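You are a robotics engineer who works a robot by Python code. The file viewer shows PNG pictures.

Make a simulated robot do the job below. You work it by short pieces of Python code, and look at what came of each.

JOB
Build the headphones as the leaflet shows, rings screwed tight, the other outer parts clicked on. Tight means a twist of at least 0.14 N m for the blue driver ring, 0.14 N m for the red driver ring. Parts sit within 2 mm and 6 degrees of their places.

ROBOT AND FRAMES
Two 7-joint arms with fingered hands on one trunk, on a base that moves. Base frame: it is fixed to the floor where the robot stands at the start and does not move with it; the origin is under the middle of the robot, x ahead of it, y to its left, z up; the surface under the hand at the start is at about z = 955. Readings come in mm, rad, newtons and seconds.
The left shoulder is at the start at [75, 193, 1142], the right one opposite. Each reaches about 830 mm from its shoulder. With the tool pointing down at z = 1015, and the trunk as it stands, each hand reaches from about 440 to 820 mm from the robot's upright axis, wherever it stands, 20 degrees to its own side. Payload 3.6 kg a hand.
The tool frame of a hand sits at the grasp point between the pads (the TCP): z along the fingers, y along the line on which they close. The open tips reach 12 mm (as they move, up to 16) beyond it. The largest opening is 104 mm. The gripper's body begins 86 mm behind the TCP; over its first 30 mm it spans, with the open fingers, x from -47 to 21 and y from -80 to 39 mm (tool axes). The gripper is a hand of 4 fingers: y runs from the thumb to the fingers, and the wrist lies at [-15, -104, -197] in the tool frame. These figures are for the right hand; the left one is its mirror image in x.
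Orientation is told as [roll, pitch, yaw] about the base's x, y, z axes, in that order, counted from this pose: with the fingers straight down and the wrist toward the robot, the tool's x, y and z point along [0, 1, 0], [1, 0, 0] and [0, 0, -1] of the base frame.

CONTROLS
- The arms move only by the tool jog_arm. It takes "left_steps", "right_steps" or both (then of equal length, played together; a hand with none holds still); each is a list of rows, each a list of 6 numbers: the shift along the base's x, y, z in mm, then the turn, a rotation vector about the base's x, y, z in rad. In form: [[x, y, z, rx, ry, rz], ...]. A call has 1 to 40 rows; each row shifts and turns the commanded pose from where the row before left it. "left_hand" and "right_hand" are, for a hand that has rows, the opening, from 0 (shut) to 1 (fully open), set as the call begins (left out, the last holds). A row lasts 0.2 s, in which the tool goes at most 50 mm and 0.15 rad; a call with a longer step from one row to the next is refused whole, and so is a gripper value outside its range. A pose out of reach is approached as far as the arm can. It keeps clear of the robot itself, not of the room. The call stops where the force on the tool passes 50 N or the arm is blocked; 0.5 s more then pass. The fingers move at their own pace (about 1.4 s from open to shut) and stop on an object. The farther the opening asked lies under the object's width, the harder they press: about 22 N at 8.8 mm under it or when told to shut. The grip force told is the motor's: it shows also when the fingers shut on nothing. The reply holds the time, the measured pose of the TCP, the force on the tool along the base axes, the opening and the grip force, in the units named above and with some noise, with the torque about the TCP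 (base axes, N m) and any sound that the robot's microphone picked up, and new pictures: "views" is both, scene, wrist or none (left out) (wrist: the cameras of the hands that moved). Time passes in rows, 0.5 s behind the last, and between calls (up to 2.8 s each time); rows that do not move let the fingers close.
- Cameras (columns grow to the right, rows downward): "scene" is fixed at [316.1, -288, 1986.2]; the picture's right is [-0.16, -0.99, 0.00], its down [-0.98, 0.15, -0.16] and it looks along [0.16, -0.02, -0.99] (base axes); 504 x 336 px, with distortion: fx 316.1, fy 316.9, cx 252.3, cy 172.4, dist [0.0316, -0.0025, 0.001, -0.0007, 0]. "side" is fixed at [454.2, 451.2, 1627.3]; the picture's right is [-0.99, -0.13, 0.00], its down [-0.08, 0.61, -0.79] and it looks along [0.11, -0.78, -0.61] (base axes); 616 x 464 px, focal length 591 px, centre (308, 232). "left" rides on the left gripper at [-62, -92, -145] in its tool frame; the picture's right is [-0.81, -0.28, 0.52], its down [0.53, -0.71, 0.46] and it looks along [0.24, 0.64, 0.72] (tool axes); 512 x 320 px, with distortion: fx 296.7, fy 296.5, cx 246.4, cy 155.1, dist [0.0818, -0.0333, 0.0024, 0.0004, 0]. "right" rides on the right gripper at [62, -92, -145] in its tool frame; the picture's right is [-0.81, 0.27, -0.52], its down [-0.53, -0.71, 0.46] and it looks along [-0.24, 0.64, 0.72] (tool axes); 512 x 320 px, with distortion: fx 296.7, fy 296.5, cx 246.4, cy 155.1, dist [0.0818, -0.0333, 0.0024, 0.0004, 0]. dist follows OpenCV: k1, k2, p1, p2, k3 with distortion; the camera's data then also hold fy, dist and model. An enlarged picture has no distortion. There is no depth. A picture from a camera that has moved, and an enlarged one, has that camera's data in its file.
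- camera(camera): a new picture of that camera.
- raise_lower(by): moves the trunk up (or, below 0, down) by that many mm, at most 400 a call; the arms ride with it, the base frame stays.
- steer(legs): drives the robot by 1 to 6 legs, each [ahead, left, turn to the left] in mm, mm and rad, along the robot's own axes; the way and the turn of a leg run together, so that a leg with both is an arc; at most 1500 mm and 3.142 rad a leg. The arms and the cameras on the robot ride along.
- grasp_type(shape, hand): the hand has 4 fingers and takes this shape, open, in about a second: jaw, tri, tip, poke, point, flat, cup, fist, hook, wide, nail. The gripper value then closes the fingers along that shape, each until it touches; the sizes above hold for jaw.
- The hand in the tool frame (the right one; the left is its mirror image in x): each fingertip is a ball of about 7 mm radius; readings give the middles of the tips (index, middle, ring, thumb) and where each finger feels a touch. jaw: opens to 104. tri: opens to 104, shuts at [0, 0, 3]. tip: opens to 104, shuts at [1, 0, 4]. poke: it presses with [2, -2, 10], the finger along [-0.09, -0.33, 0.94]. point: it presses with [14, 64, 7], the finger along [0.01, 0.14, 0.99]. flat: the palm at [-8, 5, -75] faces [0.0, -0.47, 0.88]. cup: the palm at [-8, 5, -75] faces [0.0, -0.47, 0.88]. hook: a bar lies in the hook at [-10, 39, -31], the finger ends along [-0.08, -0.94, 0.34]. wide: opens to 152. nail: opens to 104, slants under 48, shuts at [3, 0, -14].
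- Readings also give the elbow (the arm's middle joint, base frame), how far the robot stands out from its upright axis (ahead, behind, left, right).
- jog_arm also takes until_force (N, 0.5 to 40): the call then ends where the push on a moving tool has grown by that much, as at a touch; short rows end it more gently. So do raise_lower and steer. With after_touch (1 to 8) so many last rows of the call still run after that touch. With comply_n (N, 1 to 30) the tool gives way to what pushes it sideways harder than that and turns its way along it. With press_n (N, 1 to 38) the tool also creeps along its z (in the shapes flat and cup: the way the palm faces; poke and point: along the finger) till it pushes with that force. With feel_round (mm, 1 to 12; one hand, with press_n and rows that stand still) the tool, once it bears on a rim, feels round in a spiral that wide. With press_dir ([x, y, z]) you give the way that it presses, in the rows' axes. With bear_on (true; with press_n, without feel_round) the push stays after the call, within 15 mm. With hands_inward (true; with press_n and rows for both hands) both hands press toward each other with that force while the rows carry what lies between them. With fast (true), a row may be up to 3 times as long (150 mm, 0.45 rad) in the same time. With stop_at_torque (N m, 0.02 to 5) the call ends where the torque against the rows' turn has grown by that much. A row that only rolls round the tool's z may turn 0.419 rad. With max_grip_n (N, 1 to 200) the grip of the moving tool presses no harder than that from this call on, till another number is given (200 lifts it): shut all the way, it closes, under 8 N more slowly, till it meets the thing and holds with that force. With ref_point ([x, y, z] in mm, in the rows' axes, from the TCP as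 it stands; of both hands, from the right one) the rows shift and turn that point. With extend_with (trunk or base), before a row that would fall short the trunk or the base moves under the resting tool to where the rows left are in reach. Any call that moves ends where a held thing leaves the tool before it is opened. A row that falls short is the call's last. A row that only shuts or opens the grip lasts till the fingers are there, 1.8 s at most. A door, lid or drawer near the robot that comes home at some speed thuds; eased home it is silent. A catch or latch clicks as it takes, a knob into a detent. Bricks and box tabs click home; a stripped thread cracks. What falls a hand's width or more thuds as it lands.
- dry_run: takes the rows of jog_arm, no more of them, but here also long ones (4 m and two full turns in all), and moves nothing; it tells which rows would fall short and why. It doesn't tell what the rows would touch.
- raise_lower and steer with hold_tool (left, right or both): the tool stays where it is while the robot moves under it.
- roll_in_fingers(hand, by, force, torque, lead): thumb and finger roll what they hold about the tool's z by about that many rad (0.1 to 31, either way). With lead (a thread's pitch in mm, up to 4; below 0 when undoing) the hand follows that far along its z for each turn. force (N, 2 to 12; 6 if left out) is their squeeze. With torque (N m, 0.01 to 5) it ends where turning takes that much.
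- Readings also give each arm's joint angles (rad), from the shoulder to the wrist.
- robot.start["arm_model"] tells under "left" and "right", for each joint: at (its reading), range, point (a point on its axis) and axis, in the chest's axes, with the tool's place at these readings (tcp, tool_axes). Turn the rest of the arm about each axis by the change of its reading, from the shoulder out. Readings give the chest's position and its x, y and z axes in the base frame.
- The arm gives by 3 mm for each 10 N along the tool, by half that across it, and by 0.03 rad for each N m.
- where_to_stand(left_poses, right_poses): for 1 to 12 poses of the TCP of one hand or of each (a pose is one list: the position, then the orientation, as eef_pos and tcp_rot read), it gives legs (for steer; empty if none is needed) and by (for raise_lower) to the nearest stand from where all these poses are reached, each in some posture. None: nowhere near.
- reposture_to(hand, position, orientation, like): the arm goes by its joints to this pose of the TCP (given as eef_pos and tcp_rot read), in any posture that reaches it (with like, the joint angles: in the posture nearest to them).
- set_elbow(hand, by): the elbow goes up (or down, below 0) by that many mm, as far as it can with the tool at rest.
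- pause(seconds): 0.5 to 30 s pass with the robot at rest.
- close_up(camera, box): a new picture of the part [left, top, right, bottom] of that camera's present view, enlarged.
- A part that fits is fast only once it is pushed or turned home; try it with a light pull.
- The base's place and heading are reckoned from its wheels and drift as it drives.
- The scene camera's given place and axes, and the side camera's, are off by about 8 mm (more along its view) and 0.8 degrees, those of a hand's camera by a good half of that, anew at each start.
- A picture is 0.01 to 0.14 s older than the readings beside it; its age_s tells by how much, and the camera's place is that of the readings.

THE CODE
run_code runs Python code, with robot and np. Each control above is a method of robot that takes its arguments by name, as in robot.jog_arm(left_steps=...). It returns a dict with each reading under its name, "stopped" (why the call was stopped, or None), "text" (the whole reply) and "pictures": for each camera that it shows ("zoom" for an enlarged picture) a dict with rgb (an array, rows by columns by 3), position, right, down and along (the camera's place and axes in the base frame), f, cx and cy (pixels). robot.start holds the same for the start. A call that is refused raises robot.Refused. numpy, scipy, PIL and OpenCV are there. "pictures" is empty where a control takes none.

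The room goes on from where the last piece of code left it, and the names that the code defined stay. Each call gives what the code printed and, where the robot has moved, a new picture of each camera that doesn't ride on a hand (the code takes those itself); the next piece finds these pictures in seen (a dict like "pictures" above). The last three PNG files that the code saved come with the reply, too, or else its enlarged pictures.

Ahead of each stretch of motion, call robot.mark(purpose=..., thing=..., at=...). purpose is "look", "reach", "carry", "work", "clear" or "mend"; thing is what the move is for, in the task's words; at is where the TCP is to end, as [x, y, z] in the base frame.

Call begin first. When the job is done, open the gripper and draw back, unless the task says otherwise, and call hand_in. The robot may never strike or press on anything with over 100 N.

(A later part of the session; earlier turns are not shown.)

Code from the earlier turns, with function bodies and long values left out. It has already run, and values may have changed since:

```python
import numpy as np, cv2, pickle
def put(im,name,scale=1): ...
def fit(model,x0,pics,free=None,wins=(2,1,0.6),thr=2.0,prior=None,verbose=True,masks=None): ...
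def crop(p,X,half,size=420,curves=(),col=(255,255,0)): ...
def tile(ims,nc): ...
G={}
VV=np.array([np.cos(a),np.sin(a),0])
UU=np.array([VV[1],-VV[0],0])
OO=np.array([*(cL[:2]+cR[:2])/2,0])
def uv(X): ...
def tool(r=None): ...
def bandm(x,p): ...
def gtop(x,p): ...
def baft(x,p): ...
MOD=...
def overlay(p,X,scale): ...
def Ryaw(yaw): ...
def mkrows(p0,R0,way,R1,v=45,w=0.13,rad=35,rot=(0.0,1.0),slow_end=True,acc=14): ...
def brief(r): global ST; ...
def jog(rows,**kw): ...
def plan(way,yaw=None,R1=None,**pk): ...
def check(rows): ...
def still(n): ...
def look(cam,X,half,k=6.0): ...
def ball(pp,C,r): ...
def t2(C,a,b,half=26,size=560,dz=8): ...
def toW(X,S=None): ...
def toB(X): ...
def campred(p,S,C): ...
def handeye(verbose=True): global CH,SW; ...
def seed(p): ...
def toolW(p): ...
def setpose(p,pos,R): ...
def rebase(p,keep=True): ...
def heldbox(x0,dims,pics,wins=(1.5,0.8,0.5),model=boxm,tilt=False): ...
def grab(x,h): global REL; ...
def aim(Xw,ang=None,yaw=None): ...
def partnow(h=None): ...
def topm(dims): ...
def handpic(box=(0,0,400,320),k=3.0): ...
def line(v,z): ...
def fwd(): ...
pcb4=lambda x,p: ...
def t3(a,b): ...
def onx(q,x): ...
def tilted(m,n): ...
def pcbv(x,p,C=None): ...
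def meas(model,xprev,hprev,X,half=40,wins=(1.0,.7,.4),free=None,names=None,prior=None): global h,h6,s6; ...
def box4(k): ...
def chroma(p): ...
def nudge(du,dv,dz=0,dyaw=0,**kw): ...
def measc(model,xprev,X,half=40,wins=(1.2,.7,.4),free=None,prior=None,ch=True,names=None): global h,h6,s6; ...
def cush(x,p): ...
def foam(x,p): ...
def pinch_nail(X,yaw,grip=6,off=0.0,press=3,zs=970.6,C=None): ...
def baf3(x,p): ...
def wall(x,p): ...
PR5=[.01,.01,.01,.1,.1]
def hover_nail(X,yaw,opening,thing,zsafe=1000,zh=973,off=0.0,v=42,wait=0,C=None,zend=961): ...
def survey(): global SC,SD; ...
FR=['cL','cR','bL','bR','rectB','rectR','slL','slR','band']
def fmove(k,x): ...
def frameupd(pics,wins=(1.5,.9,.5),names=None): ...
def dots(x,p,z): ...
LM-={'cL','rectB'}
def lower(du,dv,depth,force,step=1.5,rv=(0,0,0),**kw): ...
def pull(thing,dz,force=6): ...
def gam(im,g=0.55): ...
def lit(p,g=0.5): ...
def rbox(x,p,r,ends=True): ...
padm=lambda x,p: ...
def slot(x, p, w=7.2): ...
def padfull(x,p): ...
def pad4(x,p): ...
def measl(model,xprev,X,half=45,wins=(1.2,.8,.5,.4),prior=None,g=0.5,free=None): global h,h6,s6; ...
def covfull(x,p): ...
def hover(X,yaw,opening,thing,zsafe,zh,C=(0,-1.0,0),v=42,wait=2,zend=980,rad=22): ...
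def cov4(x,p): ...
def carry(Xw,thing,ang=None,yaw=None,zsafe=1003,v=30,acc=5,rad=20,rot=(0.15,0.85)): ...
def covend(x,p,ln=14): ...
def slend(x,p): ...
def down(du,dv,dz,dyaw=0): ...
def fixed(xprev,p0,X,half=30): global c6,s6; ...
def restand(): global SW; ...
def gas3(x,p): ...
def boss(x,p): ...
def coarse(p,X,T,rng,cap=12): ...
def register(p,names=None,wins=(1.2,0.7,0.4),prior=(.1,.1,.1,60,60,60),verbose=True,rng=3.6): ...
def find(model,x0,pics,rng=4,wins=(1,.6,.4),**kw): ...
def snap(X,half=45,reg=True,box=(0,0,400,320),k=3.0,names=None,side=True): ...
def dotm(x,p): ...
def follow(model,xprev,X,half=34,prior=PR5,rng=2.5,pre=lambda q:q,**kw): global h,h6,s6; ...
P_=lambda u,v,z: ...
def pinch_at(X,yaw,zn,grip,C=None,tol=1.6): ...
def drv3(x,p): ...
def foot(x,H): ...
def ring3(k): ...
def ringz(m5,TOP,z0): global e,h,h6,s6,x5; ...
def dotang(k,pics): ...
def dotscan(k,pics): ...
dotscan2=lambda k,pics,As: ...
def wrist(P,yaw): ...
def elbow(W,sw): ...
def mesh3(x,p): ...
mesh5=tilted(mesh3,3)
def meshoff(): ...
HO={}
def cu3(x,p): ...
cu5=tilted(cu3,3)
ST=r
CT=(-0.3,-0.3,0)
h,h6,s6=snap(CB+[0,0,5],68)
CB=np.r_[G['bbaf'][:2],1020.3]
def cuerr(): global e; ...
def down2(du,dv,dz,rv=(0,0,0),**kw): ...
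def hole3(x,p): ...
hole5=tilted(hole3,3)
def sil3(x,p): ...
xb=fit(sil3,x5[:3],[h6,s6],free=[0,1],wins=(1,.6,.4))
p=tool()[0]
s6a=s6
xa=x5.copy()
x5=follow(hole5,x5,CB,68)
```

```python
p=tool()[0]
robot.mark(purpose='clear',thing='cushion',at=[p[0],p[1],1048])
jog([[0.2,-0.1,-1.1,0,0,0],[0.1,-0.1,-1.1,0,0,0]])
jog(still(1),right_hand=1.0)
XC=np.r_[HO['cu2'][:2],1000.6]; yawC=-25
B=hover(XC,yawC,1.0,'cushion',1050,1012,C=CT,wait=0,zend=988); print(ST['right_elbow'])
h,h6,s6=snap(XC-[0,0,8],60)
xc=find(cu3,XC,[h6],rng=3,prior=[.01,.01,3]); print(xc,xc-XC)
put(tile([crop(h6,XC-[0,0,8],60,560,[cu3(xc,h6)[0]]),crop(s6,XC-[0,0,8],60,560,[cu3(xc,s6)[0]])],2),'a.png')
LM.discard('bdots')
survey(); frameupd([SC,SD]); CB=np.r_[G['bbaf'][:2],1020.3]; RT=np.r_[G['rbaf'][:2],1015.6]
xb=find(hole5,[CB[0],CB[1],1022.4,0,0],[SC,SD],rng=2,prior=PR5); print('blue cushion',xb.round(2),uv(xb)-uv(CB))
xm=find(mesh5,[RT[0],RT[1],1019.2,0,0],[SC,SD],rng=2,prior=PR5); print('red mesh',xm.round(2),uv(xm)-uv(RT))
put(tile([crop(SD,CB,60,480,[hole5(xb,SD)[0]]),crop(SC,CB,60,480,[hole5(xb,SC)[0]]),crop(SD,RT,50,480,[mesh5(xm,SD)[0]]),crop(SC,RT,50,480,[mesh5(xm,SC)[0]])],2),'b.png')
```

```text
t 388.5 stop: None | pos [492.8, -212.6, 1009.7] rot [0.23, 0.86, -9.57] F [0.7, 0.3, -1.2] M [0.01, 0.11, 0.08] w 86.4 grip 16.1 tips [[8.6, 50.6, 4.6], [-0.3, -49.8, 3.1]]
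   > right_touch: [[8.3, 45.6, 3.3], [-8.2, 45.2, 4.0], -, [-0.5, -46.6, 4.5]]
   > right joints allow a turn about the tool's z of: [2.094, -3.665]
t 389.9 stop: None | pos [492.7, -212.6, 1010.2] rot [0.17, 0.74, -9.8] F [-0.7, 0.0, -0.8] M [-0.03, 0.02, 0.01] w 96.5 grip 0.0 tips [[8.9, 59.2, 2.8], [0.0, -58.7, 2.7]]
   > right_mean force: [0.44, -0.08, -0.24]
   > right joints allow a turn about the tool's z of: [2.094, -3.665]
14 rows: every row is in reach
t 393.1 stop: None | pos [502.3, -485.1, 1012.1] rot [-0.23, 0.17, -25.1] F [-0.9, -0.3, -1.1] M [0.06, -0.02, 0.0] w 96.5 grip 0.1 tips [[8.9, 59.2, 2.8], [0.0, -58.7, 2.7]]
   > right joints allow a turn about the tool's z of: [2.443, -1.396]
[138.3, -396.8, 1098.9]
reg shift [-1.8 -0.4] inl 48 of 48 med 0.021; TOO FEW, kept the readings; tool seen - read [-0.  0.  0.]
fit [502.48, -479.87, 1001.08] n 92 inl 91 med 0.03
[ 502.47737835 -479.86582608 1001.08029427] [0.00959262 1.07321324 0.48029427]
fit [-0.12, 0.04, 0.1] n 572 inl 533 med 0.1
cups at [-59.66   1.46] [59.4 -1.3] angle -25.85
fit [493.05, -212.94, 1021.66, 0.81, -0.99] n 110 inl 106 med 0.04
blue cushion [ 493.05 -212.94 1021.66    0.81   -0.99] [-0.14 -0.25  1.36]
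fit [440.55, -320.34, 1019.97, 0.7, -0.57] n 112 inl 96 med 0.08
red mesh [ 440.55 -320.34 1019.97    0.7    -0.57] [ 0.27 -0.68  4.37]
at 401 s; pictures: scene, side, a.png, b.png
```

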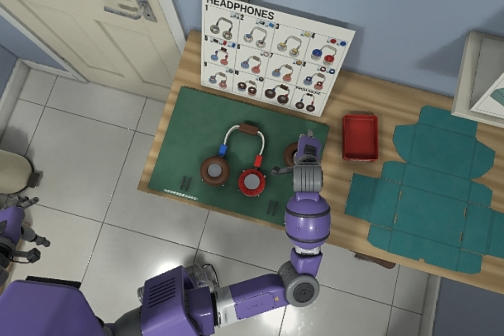

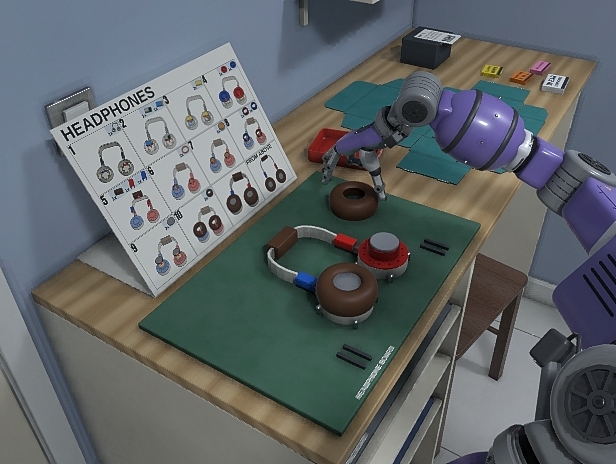

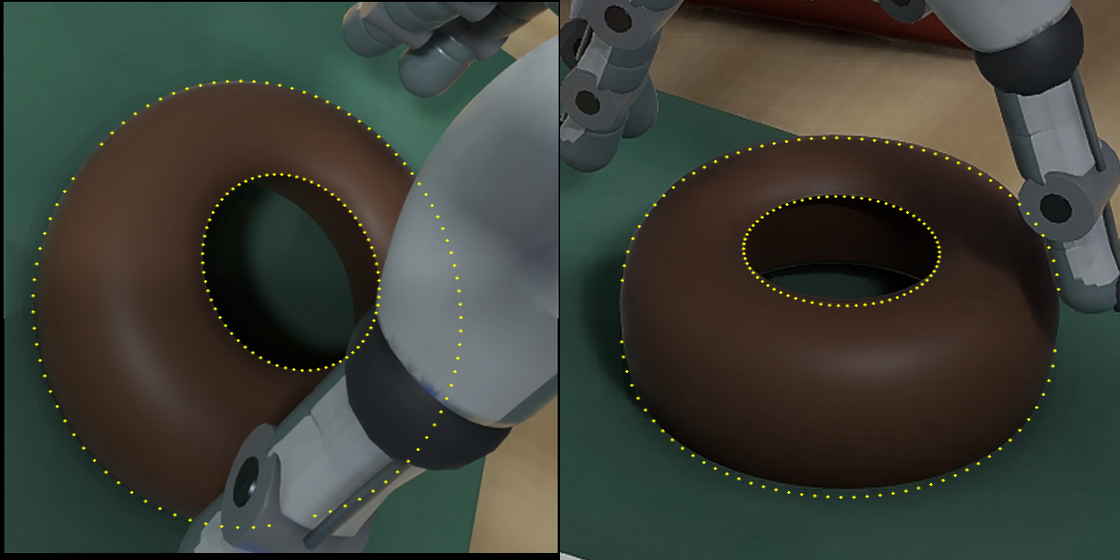

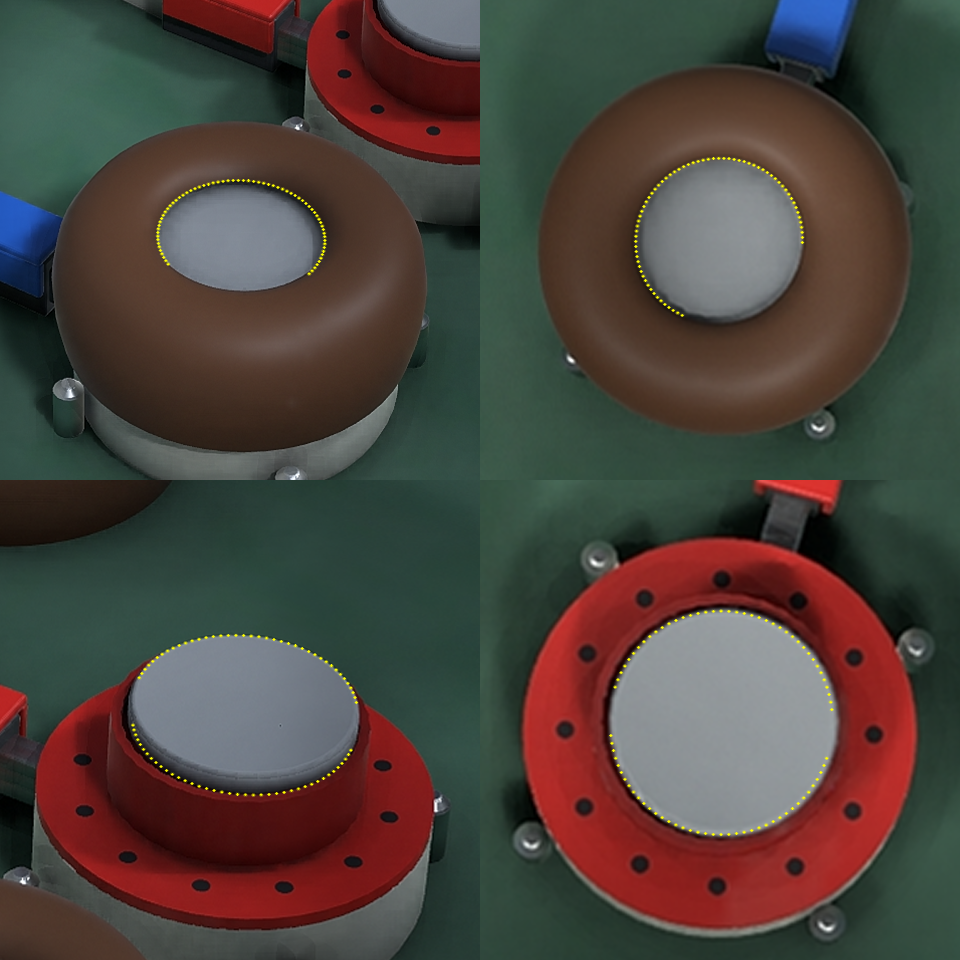

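```python
ok=pinch_at(xc,yawC,xc[2]-9.8+6.8,16,C=CT); print(ST['right_fingertips'])
h,h6,s6=snap(XC-[0,0,8],60)
x5=find(cu5,[*xc[:3],0,0],[h6],rng=2.5,prior=[.01,.01,3,.5,.5]); print(x5); grab(x5[:3],h)
put(tile([crop(h6,XC-[0,0,8],60,560,[cu5(x5,h6)[0]]),crop(s6,XC-[0,0,8],60,560,[cu5(x5,s6)[0]])],2),'b.png')
if ok and 83<ST['right_width']<92:
    CR=np.r_[G['rbaf'][:2],1021.7]; CBlue=CB.copy(); CB=CR
    MOD['bcu']=hole3; G['bcu']=xb[:3].copy(); LM.add('bcu'); FR.append('bcu')
    carry(CR+[0,0,25],'cushion',yaw=-15,zsafe=1054,v=30,acc=5); print(ST['right_elbow'])
    h,h6,s6=snap(CR+[0,0,5],68)
    x3=find(cu3,partnow(h)[:3],[h6,s6],rng=3,prior=[.01,.01,.1])
    x5=fit(hole5,np.r_[x3,0,0],[h6,s6],wins=(1,.6,.4)); cuerr()
    put(tile([crop(h6,CR+[0,0,5],68,600,[cu3(x3,h6)[0]]),crop(s6,CR+[0,0,5],68,600,[cu3(x3,s6)[0]])],2),'a.png')
```

```text
correction [-0.57  1.94] gap 23.4
t 404.6 stop: None | pos [502.0, -483.5, 988.4] rot [-0.23, 0.17, -25.1] F [-0.5, -0.3, -0.7] M [-0.03, 0.03, -0.01] w 96.5 grip 0.0 tips [[8.9, 59.2, 2.8], [0.0, -58.7, 2.7]]
   > right joints allow a turn about the tool's z of: [2.443, -1.396]
t 405.6 stop: None | pos [501.8, -483.5, 988.5] rot [-0.23, 0.17, -25.1] F [-0.5, 0.0, 0.0] M [0.02, 0.0, 0.01] w 87.6 grip 15.8 tips [[8.7, 50.9, 4.2], [0.1, -51.3, 3.1]]
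   > right_mean force: [0.06, 0.04, -0.24]
   > right_touch: [[8.8, 46.1, 4.0], [-9.2, 45.6, 5.1], -, [-0.4, -45.8, 4.4]]
   > right joints allow a turn about the tool's z of: [2.443, -1.396]
[[8.7, 50.9, 4.2], [-9.1, 52.2, 4.4], [-25.0, -7.4, -56.4], [0.1, -51.3, 3.1]]
reg shift [-0.6 -0.4] inl 44 of 44 med 0.035; TOO FEW, kept the readings; tool seen - read [0. 0. 0.]
fit [501.99, -480.33, 1001.1, -0.18, 0.02] n 67 inl 67 med 0.04
[ 501.99442808 -480.3284726  1001.0986808    -0.1825874     0.02380902]
in tool [-0.66 -0.79 -9.86] 0
14 rows: every row is in reach
t 408.8 stop: None | pos [438.9, -321.7, 1032.8] rot [0.4, -0.23, -14.73] F [0.2, -0.7, 0.1] M [0.02, 0.02, -0.03] w 87.9 grip 16.2 tips [[8.7, 50.9, 4.2], [0.3, -51.1, 2.8]]
   > right_touch: [[8.7, 46.9, 4.9], [-9.0, 47.3, 5.4], -, [-0.7, -46.0, 3.7]]
   > right joints allow a turn about the tool's z of: [0.873, -2.094]
[106.9, -395.9, 1068.5]
reg shift [-0.8  0.2] inl 155 of 159 med 0.043; tool seen - read [ 0.56 -0.39  0.94]
fit [440.83, -320.52, 1044.91] n 160 inl 139 med 0.12
fit [440.89, -320.54, 1044.75, -0.1, 0.56] n 99 inl 99 med 0.02
cushion [ 440.89 -320.54 1044.75   -0.1     0.56] skirt off [ 0.06 -0.32] hole above its end 23.05
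at 409 s; pictures: scene, side, b.png, a.png
```

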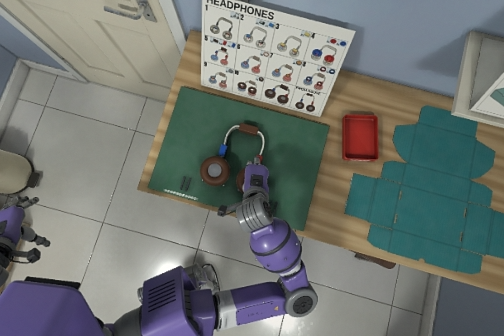

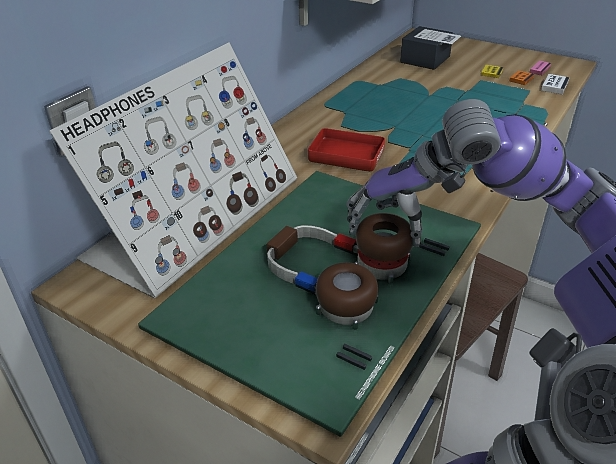

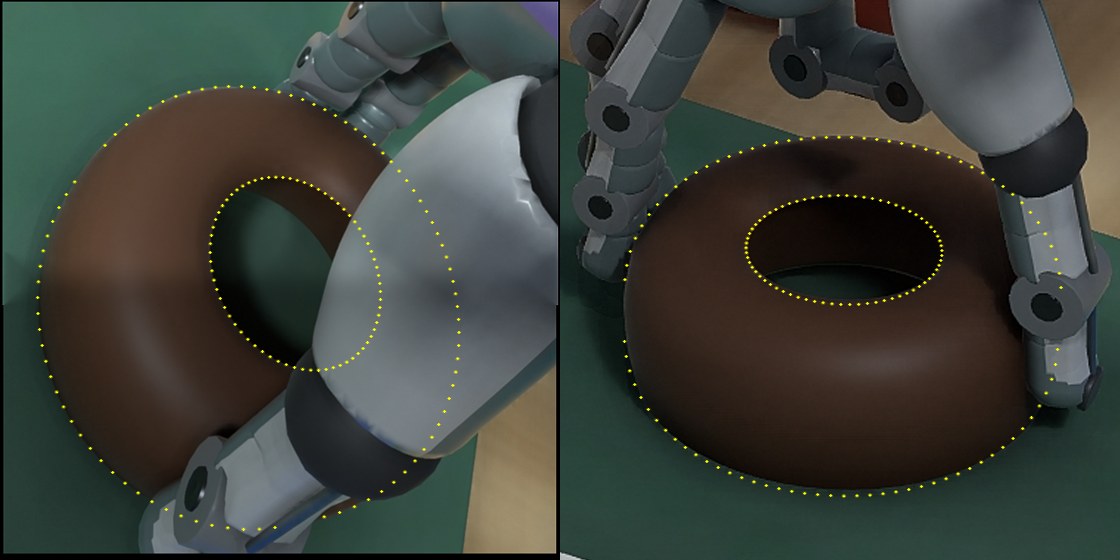

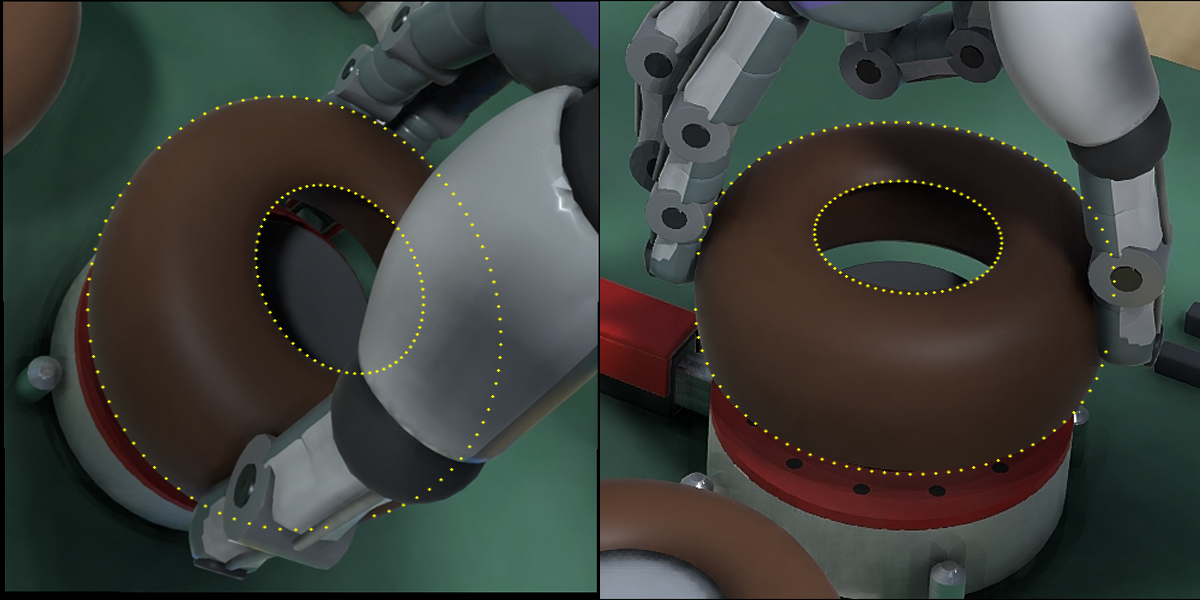

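```python
d=0.3*VV
r=jog([[d[0],d[1],-2.0,0,0,0],[0,0,-3.6,0,0,0],[0,0,-3.6,0,0,0],[0,0,-3.2,0,0,0],[0,0,-2.0,0,0,0],[0]*6],until_force=4)
x5=follow(hole5,x5,CR,68); cuerr()
xb=fit(sil3,x5[:3],[h6,s6],free=[0,1],wins=(1,.6,.4)); print(uv(xb)-uv(CR))
put(tile([crop(h6,CR,68,600,[hole5(x5,h6)[0],sil3(xb,h6)[0]]),crop(s6,CR,68,600,[hole5(x5,s6)[0],sil3(xb,s6)[0]])],2),'a.png')
```

```text
t 410.1 stop: None | pos [441.0, -320.9, 1020.1] rot [0.4, -0.11, -14.73] F [-0.6, 0.0, 0.0] M [0.01, -0.01, 0.04] w 87.9 grip 15.6 tips [[8.7, 50.9, 4.2], [0.3, -51.1, 2.8]]
   > right_touch: [[8.3, 47.1, 5.1], [-8.5, 46.9, 5.5], -, [-0.7, -45.9, 4.0]]
   > right joints allow a turn about the tool's z of: [0.873, -2.094]
reg shift [-1.2 -1.4] inl 146 of 147 med 0.041; tool seen - read [-0.16 -1.54 -0.41]
moved [ -0.24   1.38 -13.98]
fit [441.99, -320.81, 1031.25, -0.09, 0.25] n 94 inl 94 med 0.03
cushion [ 441.99 -320.81 1031.25   -0.09    0.25] skirt off [-0.02  0.79] hole above its end 9.55
fit [442.11, -320.98, 1031.25] n 83 inl 72 med 0.17
[0.19 1.01 9.55]
at 410 s; pictures: scene, side, a.png
```

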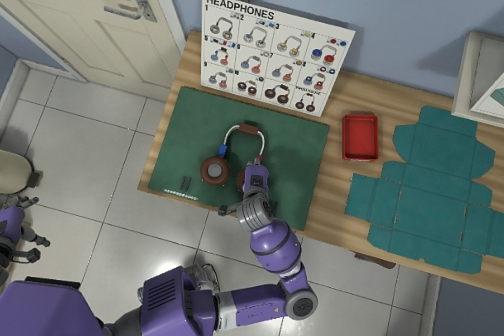

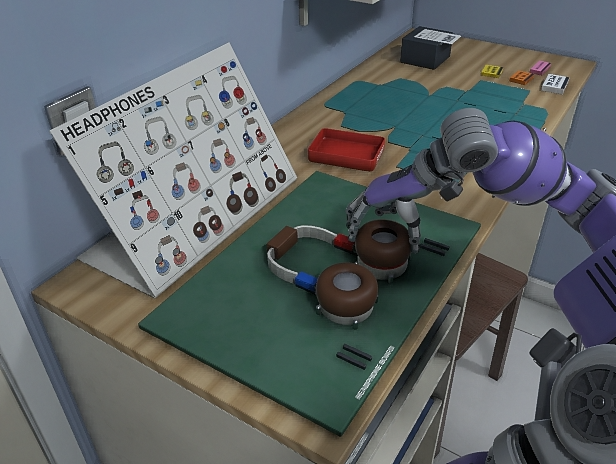

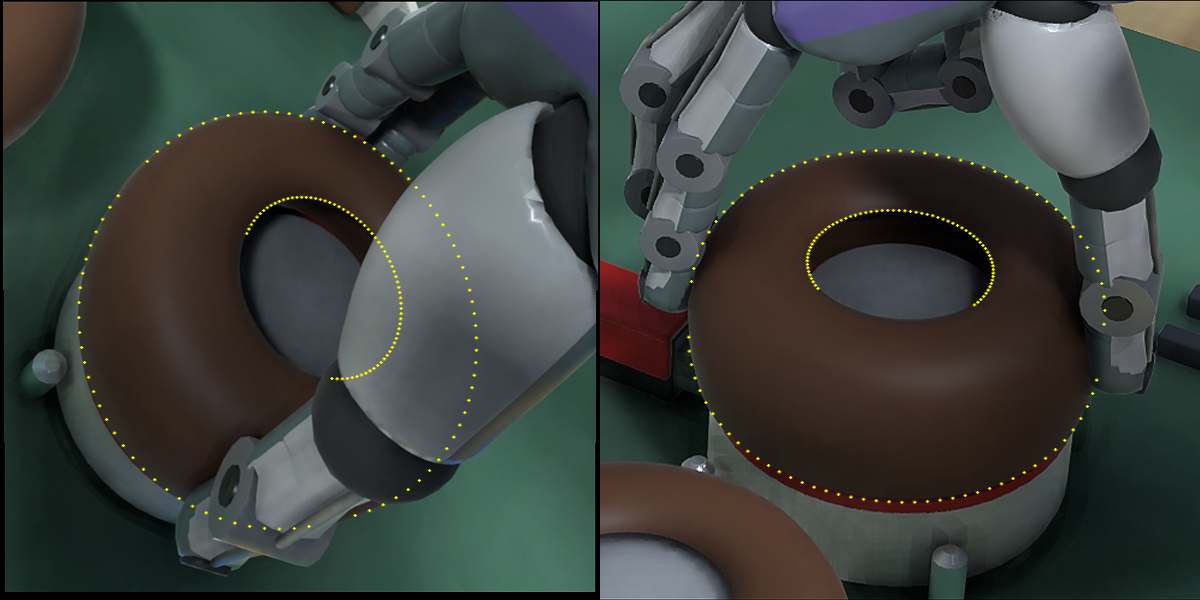

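```python
p=tool()[0]; robot.mark(purpose='work',thing='cushion',at=[p[0]-.6,p[1]+.3,p[2]-9.6])
r=lower(0.0,-0.6,15,8,step=1.5)
x5=follow(hole5,x5,CR,68); cuerr()
put(tile([crop(h6,CR,68,600,[hole5(x5,h6)[0]]),crop(s6,CR,68,600,[hole5(x5,s6)[0]])],2),'a.png')
```

```text
t 413.1 stop: stopped in row 12 (right hand): the force on the tool changed by as much as was asked; the commanded pose now lies on the row's line, as far along as the tool got | pos [439.8, -321.0, 1010.2] rot [0.4, -0.11, -14.73] F [-1.9, 0.5, 3.8] M [0.01, 0.08, 0.03] w 88.0 grip 16.5 tips [[8.7, 50.9, 4.2], [0.3, -51.1, 2.8]]
   > right_touch: [[8.9, 45.8, 4.5], [-9.1, 46.6, 5.4], -, [-0.1, -46.2, 4.1]]
   > right joints allow a turn about the tool's z of: [0.873, -2.269]
   > heard: snap
   > stopped in row 12 (right hand): the force on the tool changed by as much as was asked; the commanded pose now lies on the row's line, as far along as the tool got
reg shift [-1.4 -0.6] inl 137 of 139 med 0.055; tool seen - read [ 0.65 -1.22  0.59]
moved [-0.03 -0.44 -8.84]
fit [441.86, -322.05, 1020.93, -0.0, -0.62] n 82 inl 82 med 0.03
cushion [ 441.86 -322.05 1020.93   -0.     -0.62] skirt off [1.55 1.23] hole above its end -0.77
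at 413 s; pictures: scene, side, a.png
```

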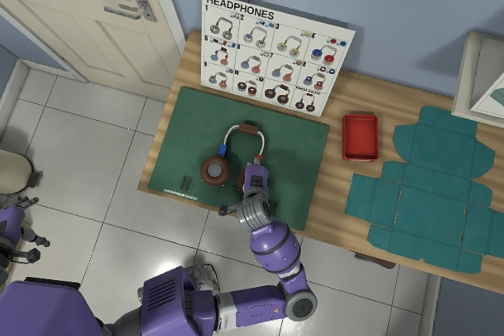

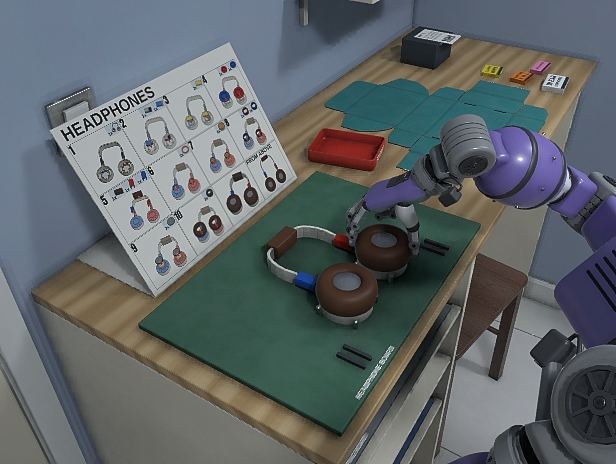

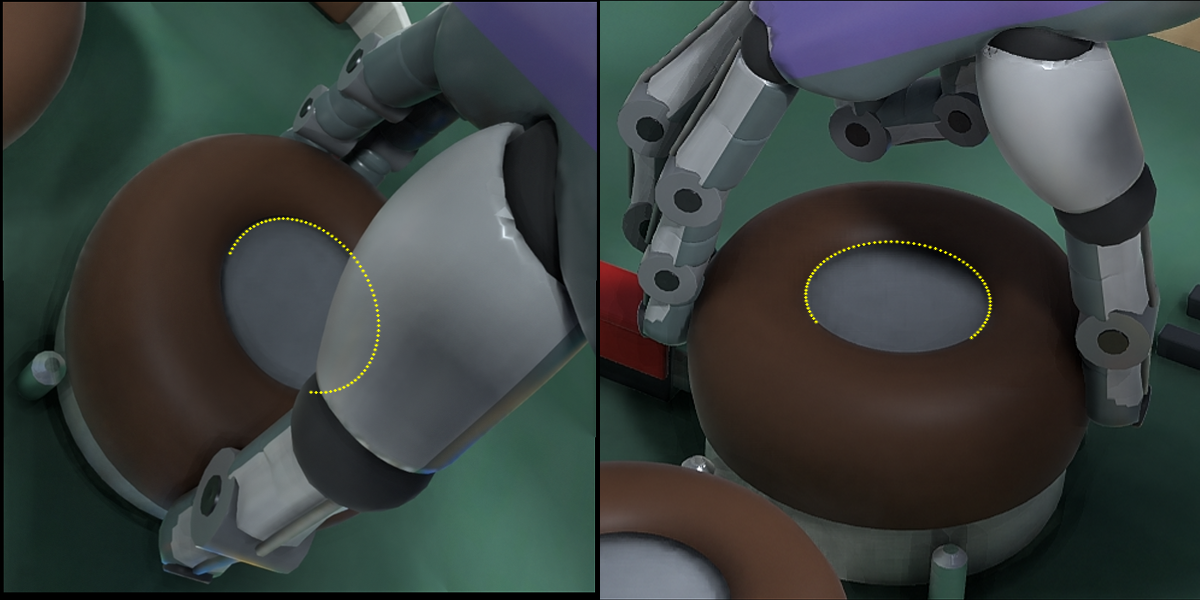

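```python
s6a=s6; xa=x5.copy()
r=pull('cushion',3.8,8)
x5=follow(hole5,x5,CR,68); cuerr()
put(tile([crop(s6a,CR-[0,0,15],68,600,[hole5(xa,s6a)[0]]),crop(s6,CR-[0,0,15],68,600,[hole5(x5,s6)[0]])],2),'a.png')
```

```text
t 414.4 stop: None | pos [439.3, -321.6, 1012.6] rot [0.29, 0.17, -14.55] F [-0.2, 2.5, -2.4] M [0.01, 0.14, 0.1] w 88.0 grip 16.3 tips [[8.7, 50.9, 4.2], [0.9, -51.4, 3.3]]
   > right_mean force: [0.24, 2.05, -3.17]
   > right_touch: [[9.4, 46.3, 4.7], [-8.7, 45.8, 4.9], -, [1.2, -46.6, 3.6]]
   > right joints allow a turn about the tool's z of: [0.873, -2.269]
reg shift [-1.  -0.4] inl 138 of 140 med 0.047; tool seen - read [ 0.85 -1.44 -1.05]
moved [0.87 0.07 0.75]
fit [441.66, -321.98, 1021.9, -0.4, -2.2] n 75 inl 72 med 0.06
cushion [ 441.66 -321.98 1021.9    -0.4    -2.2 ] skirt off [2.28 0.84] hole above its end 0.2
at 414 s; pictures: scene, side, a.png
```

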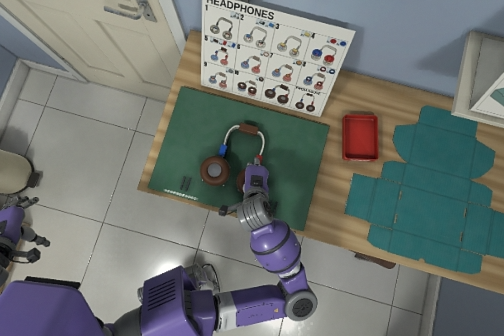

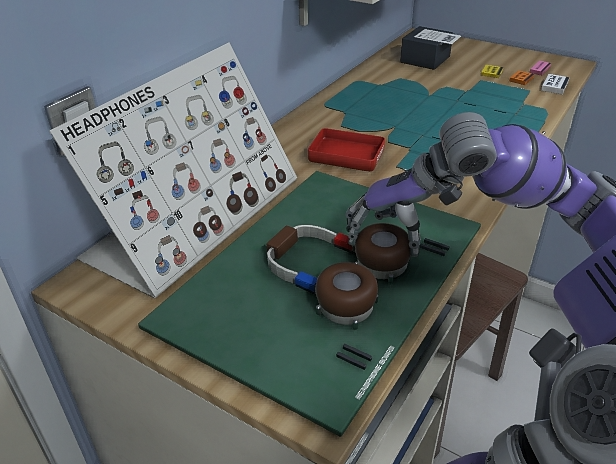

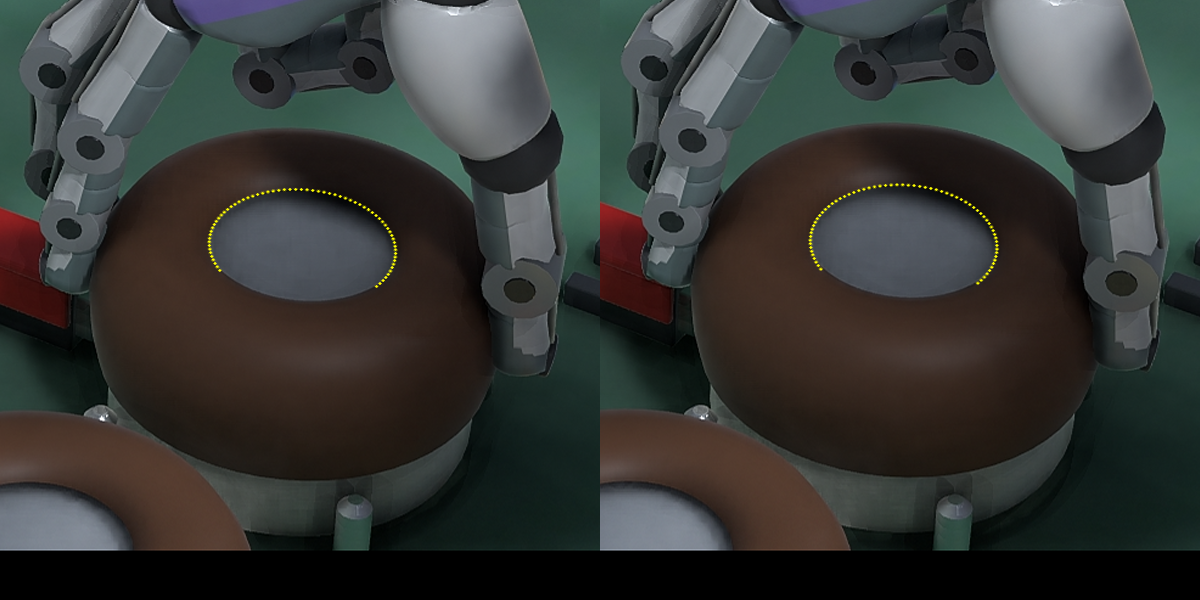

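```python
p=tool()[0]; PARK=[400,-450,1120]
rows=plan([[p[0],p[1],1062],PARK],-20,v=36,rad=25,rot=(0.3,0.9),acc=7)
assert check(rows)
robot.mark(purpose='clear',thing='cushion',at=PARK)
jog([[0,0.3,-0.9,0,0,0],[0,0.3,-0.9,0,0,0]])
jog(still(1),right_hand=1.0)
p=tool()[0]
jog(plan([[p[0],p[1],1062],PARK],-20,v=36,rad=25,rot=(0.3,0.9),acc=7)); print(ST['right_elbow'])
survey(); LM.discard('rdots'); frameupd([SC,SD],names=['pad','bcov','rcov','bcu'])
ims=[]
for k in ('bbaf','rbaf'):
    T=np.r_[G[k][:2],1021.7]
    xb=find(hole5,[*T,0,0],[SC,SD],rng=2,prior=PR5); print(k,'cushion',xb.round(2),uv(xb)-uv(T))
Cc=OO+70*VV+[0,0,995]
put(tile([crop(SC,Cc,150,700),crop(SD,Cc,150,700)],2),'a.png')
```

```text
10 rows: every row is in reach
t 415.1 stop: None | pos [439.5, -321.6, 1011.7] rot [0.34, -0.11, -14.67] F [1.4, 0.5, -1.1] M [0.0, 0.1, 0.06] w 87.9 grip 15.8 tips [[8.7, 50.9, 4.2], [-0.2, -50.7, 3.0]]
   > right_touch: [[8.6, 45.5, 5.3], [-8.3, 46.7, 4.7], -, [-0.5, -46.1, 4.2]]
   > right joints allow a turn about the tool's z of: [0.873, -2.269]
t 416.7 stop: None | pos [439.0, -321.5, 1011.6] rot [0.23, -0.23, -14.78] F [-0.1, -0.6, 0.1] M [0.03, 0.02, -0.02] w 103.5 grip 0.1 tips [[9.7, 59.6, 2.8], [-0.5, -59.5, 2.6]]
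   > right_mean force: [0.38, 0.03, -0.19]
   > right joints allow a turn about the tool's z of: [0.873, -2.269]
t 419.1 stop: None | pos [400.5, -451.4, 1119.2] rot [0.29, -0.11, -19.77] F [0.6, -0.5, 0.1] M [-0.01, -0.03, -0.01] w 103.5 grip 0.0 tips [[9.7, 59.6, 2.8], [-0.5, -59.5, 2.6]]
   > right joints allow a turn about the tool's z of: [0.873, -1.222]
[121.5, -393.9, 1087.1]
fit [0.05, -0.28, 0.16] n 477 inl 437 med 0.11
cups at [-59.43   1.45] [59.64 -0.97] angle -25.7
fit [493.02, -213.17, 1021.72, 0.48, -0.88] n 117 inl 117 med 0.07
bbaf cushion [ 493.02 -213.17 1021.72    0.48   -0.88] [-0.15 -0.17  0.02]
fit [441.33, -320.62, 1021.93, 0.73, -0.64] n 124 inl 120 med 0.05
rbaf cushion [ 441.33 -320.62 1021.93    0.73   -0.64] [-0.04 -0.17  0.23]
at 419 s; pictures: scene, side, a.png
```

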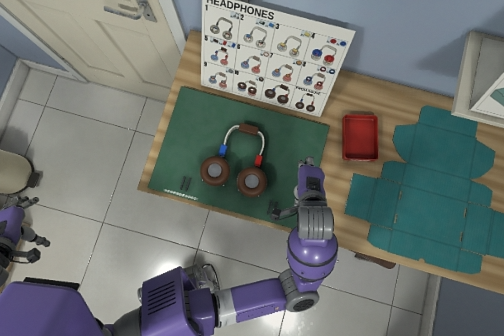

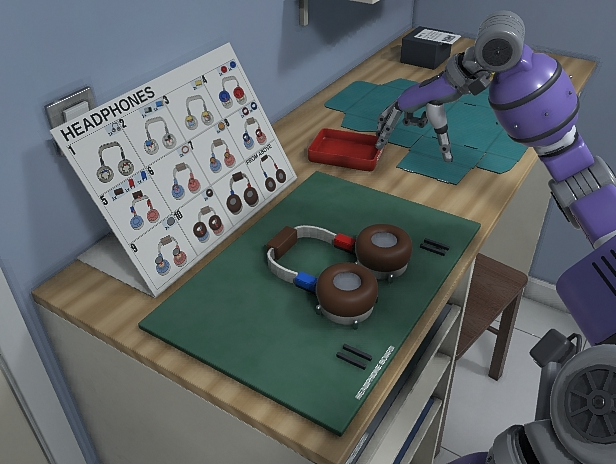

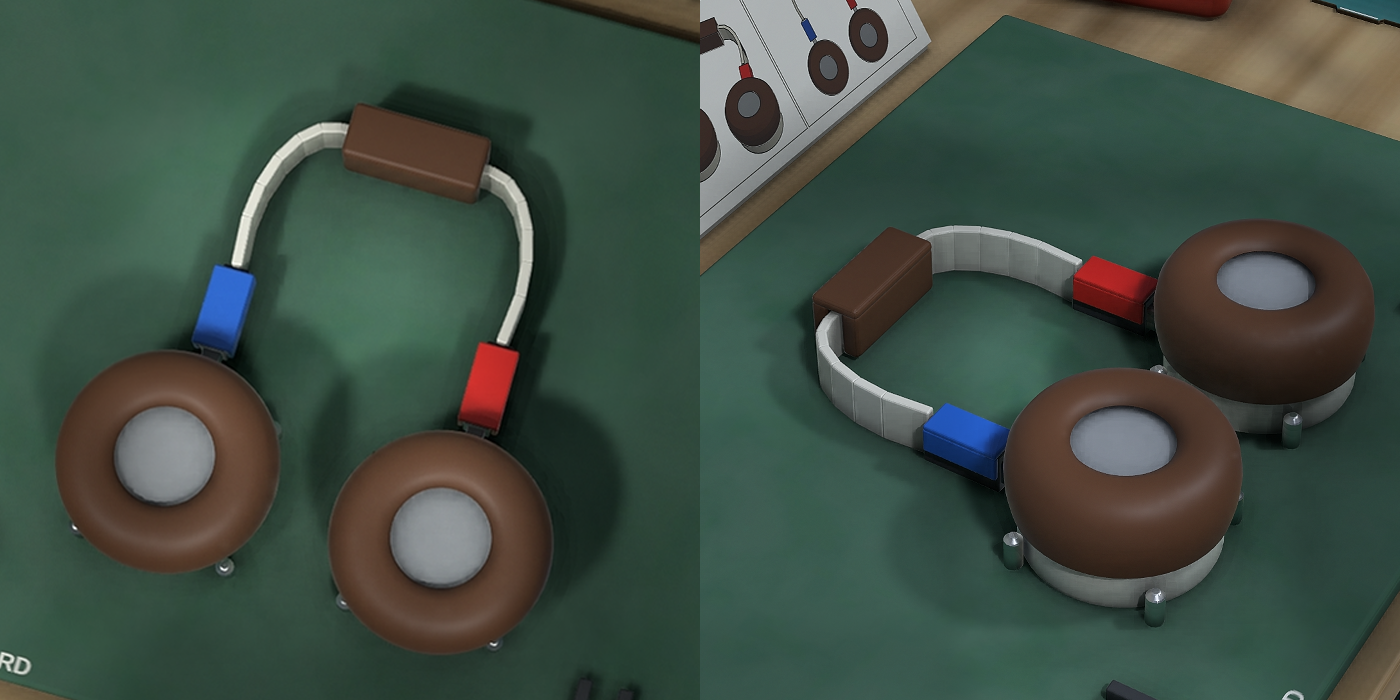

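```python
from PIL import Image
ims=[]
for c in ('scene','side'):
    a=robot.start['pictures'][c]['rgb']; b=robot.camera(camera=c)['pictures'][c]['rgb']
    ims.append(np.hstack([a,b]))
W=max(i.shape[1] for i in ims)
Image.fromarray(np.vstack([np.pad(i,((0,0),(0,W-i.shape[1]),(0,0))) for i in ims]).astype(np.uint8)).save('a.png')
for k in ('pad','bcov','rcov'):
    x=fit(MOD[k],G[k],[SC,SD],wins=(1,.6,.4)); print(k,(x-G[k]).round(2))
```

```text
fit [615.16, -337.94, 999.68, -114.96] n 148 inl 130 med 0.09
pad [ 0.03 -0.07 -0.05 -0.33]
fit [558.36, -244.46, 992.2, -24.9] n 103 inl 101 med 0.06
bcov [-0.2   0.21 -0.07  0.28]
fit [506.86, -352.12, 992.7, -24.29] n 116 inl 103 med 0.06
rcov [-0.06  0.08  0.44  0.29]
at 419 s; pictures: a.png
```

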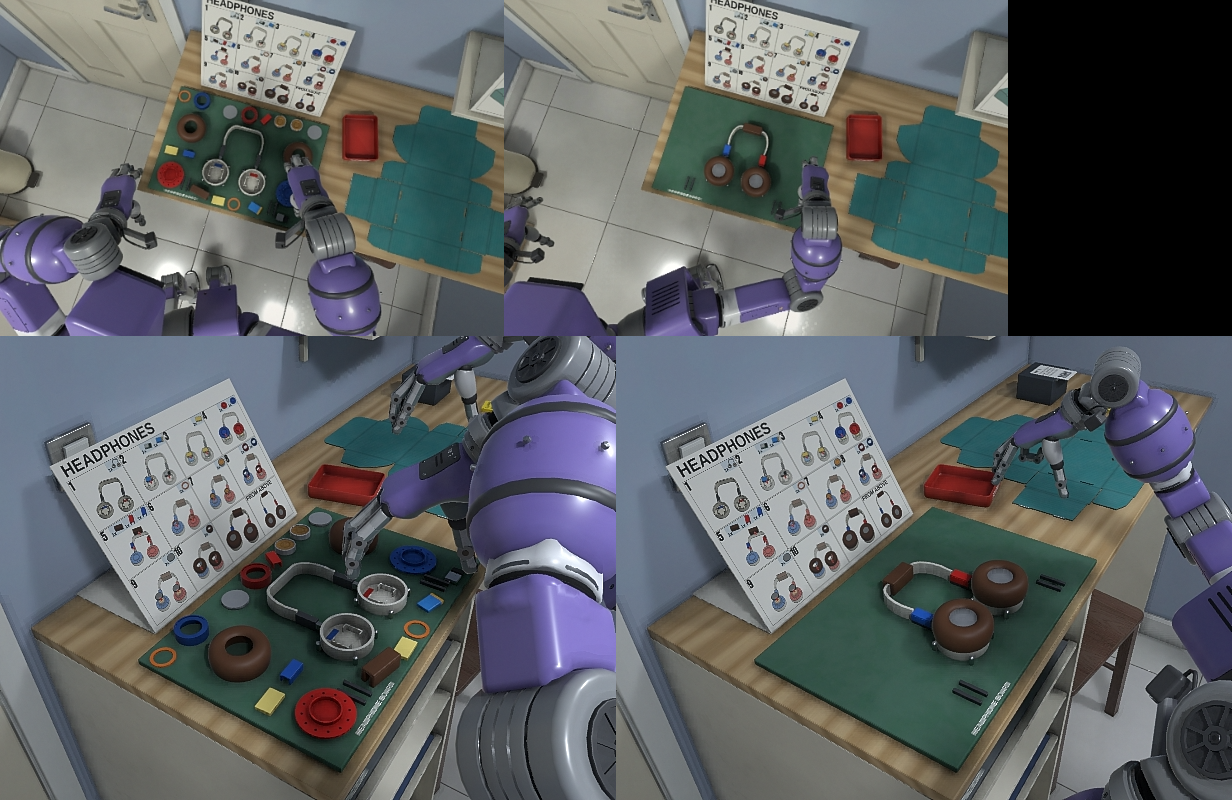

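Request:
hand_in()

```text
Handed in.
```

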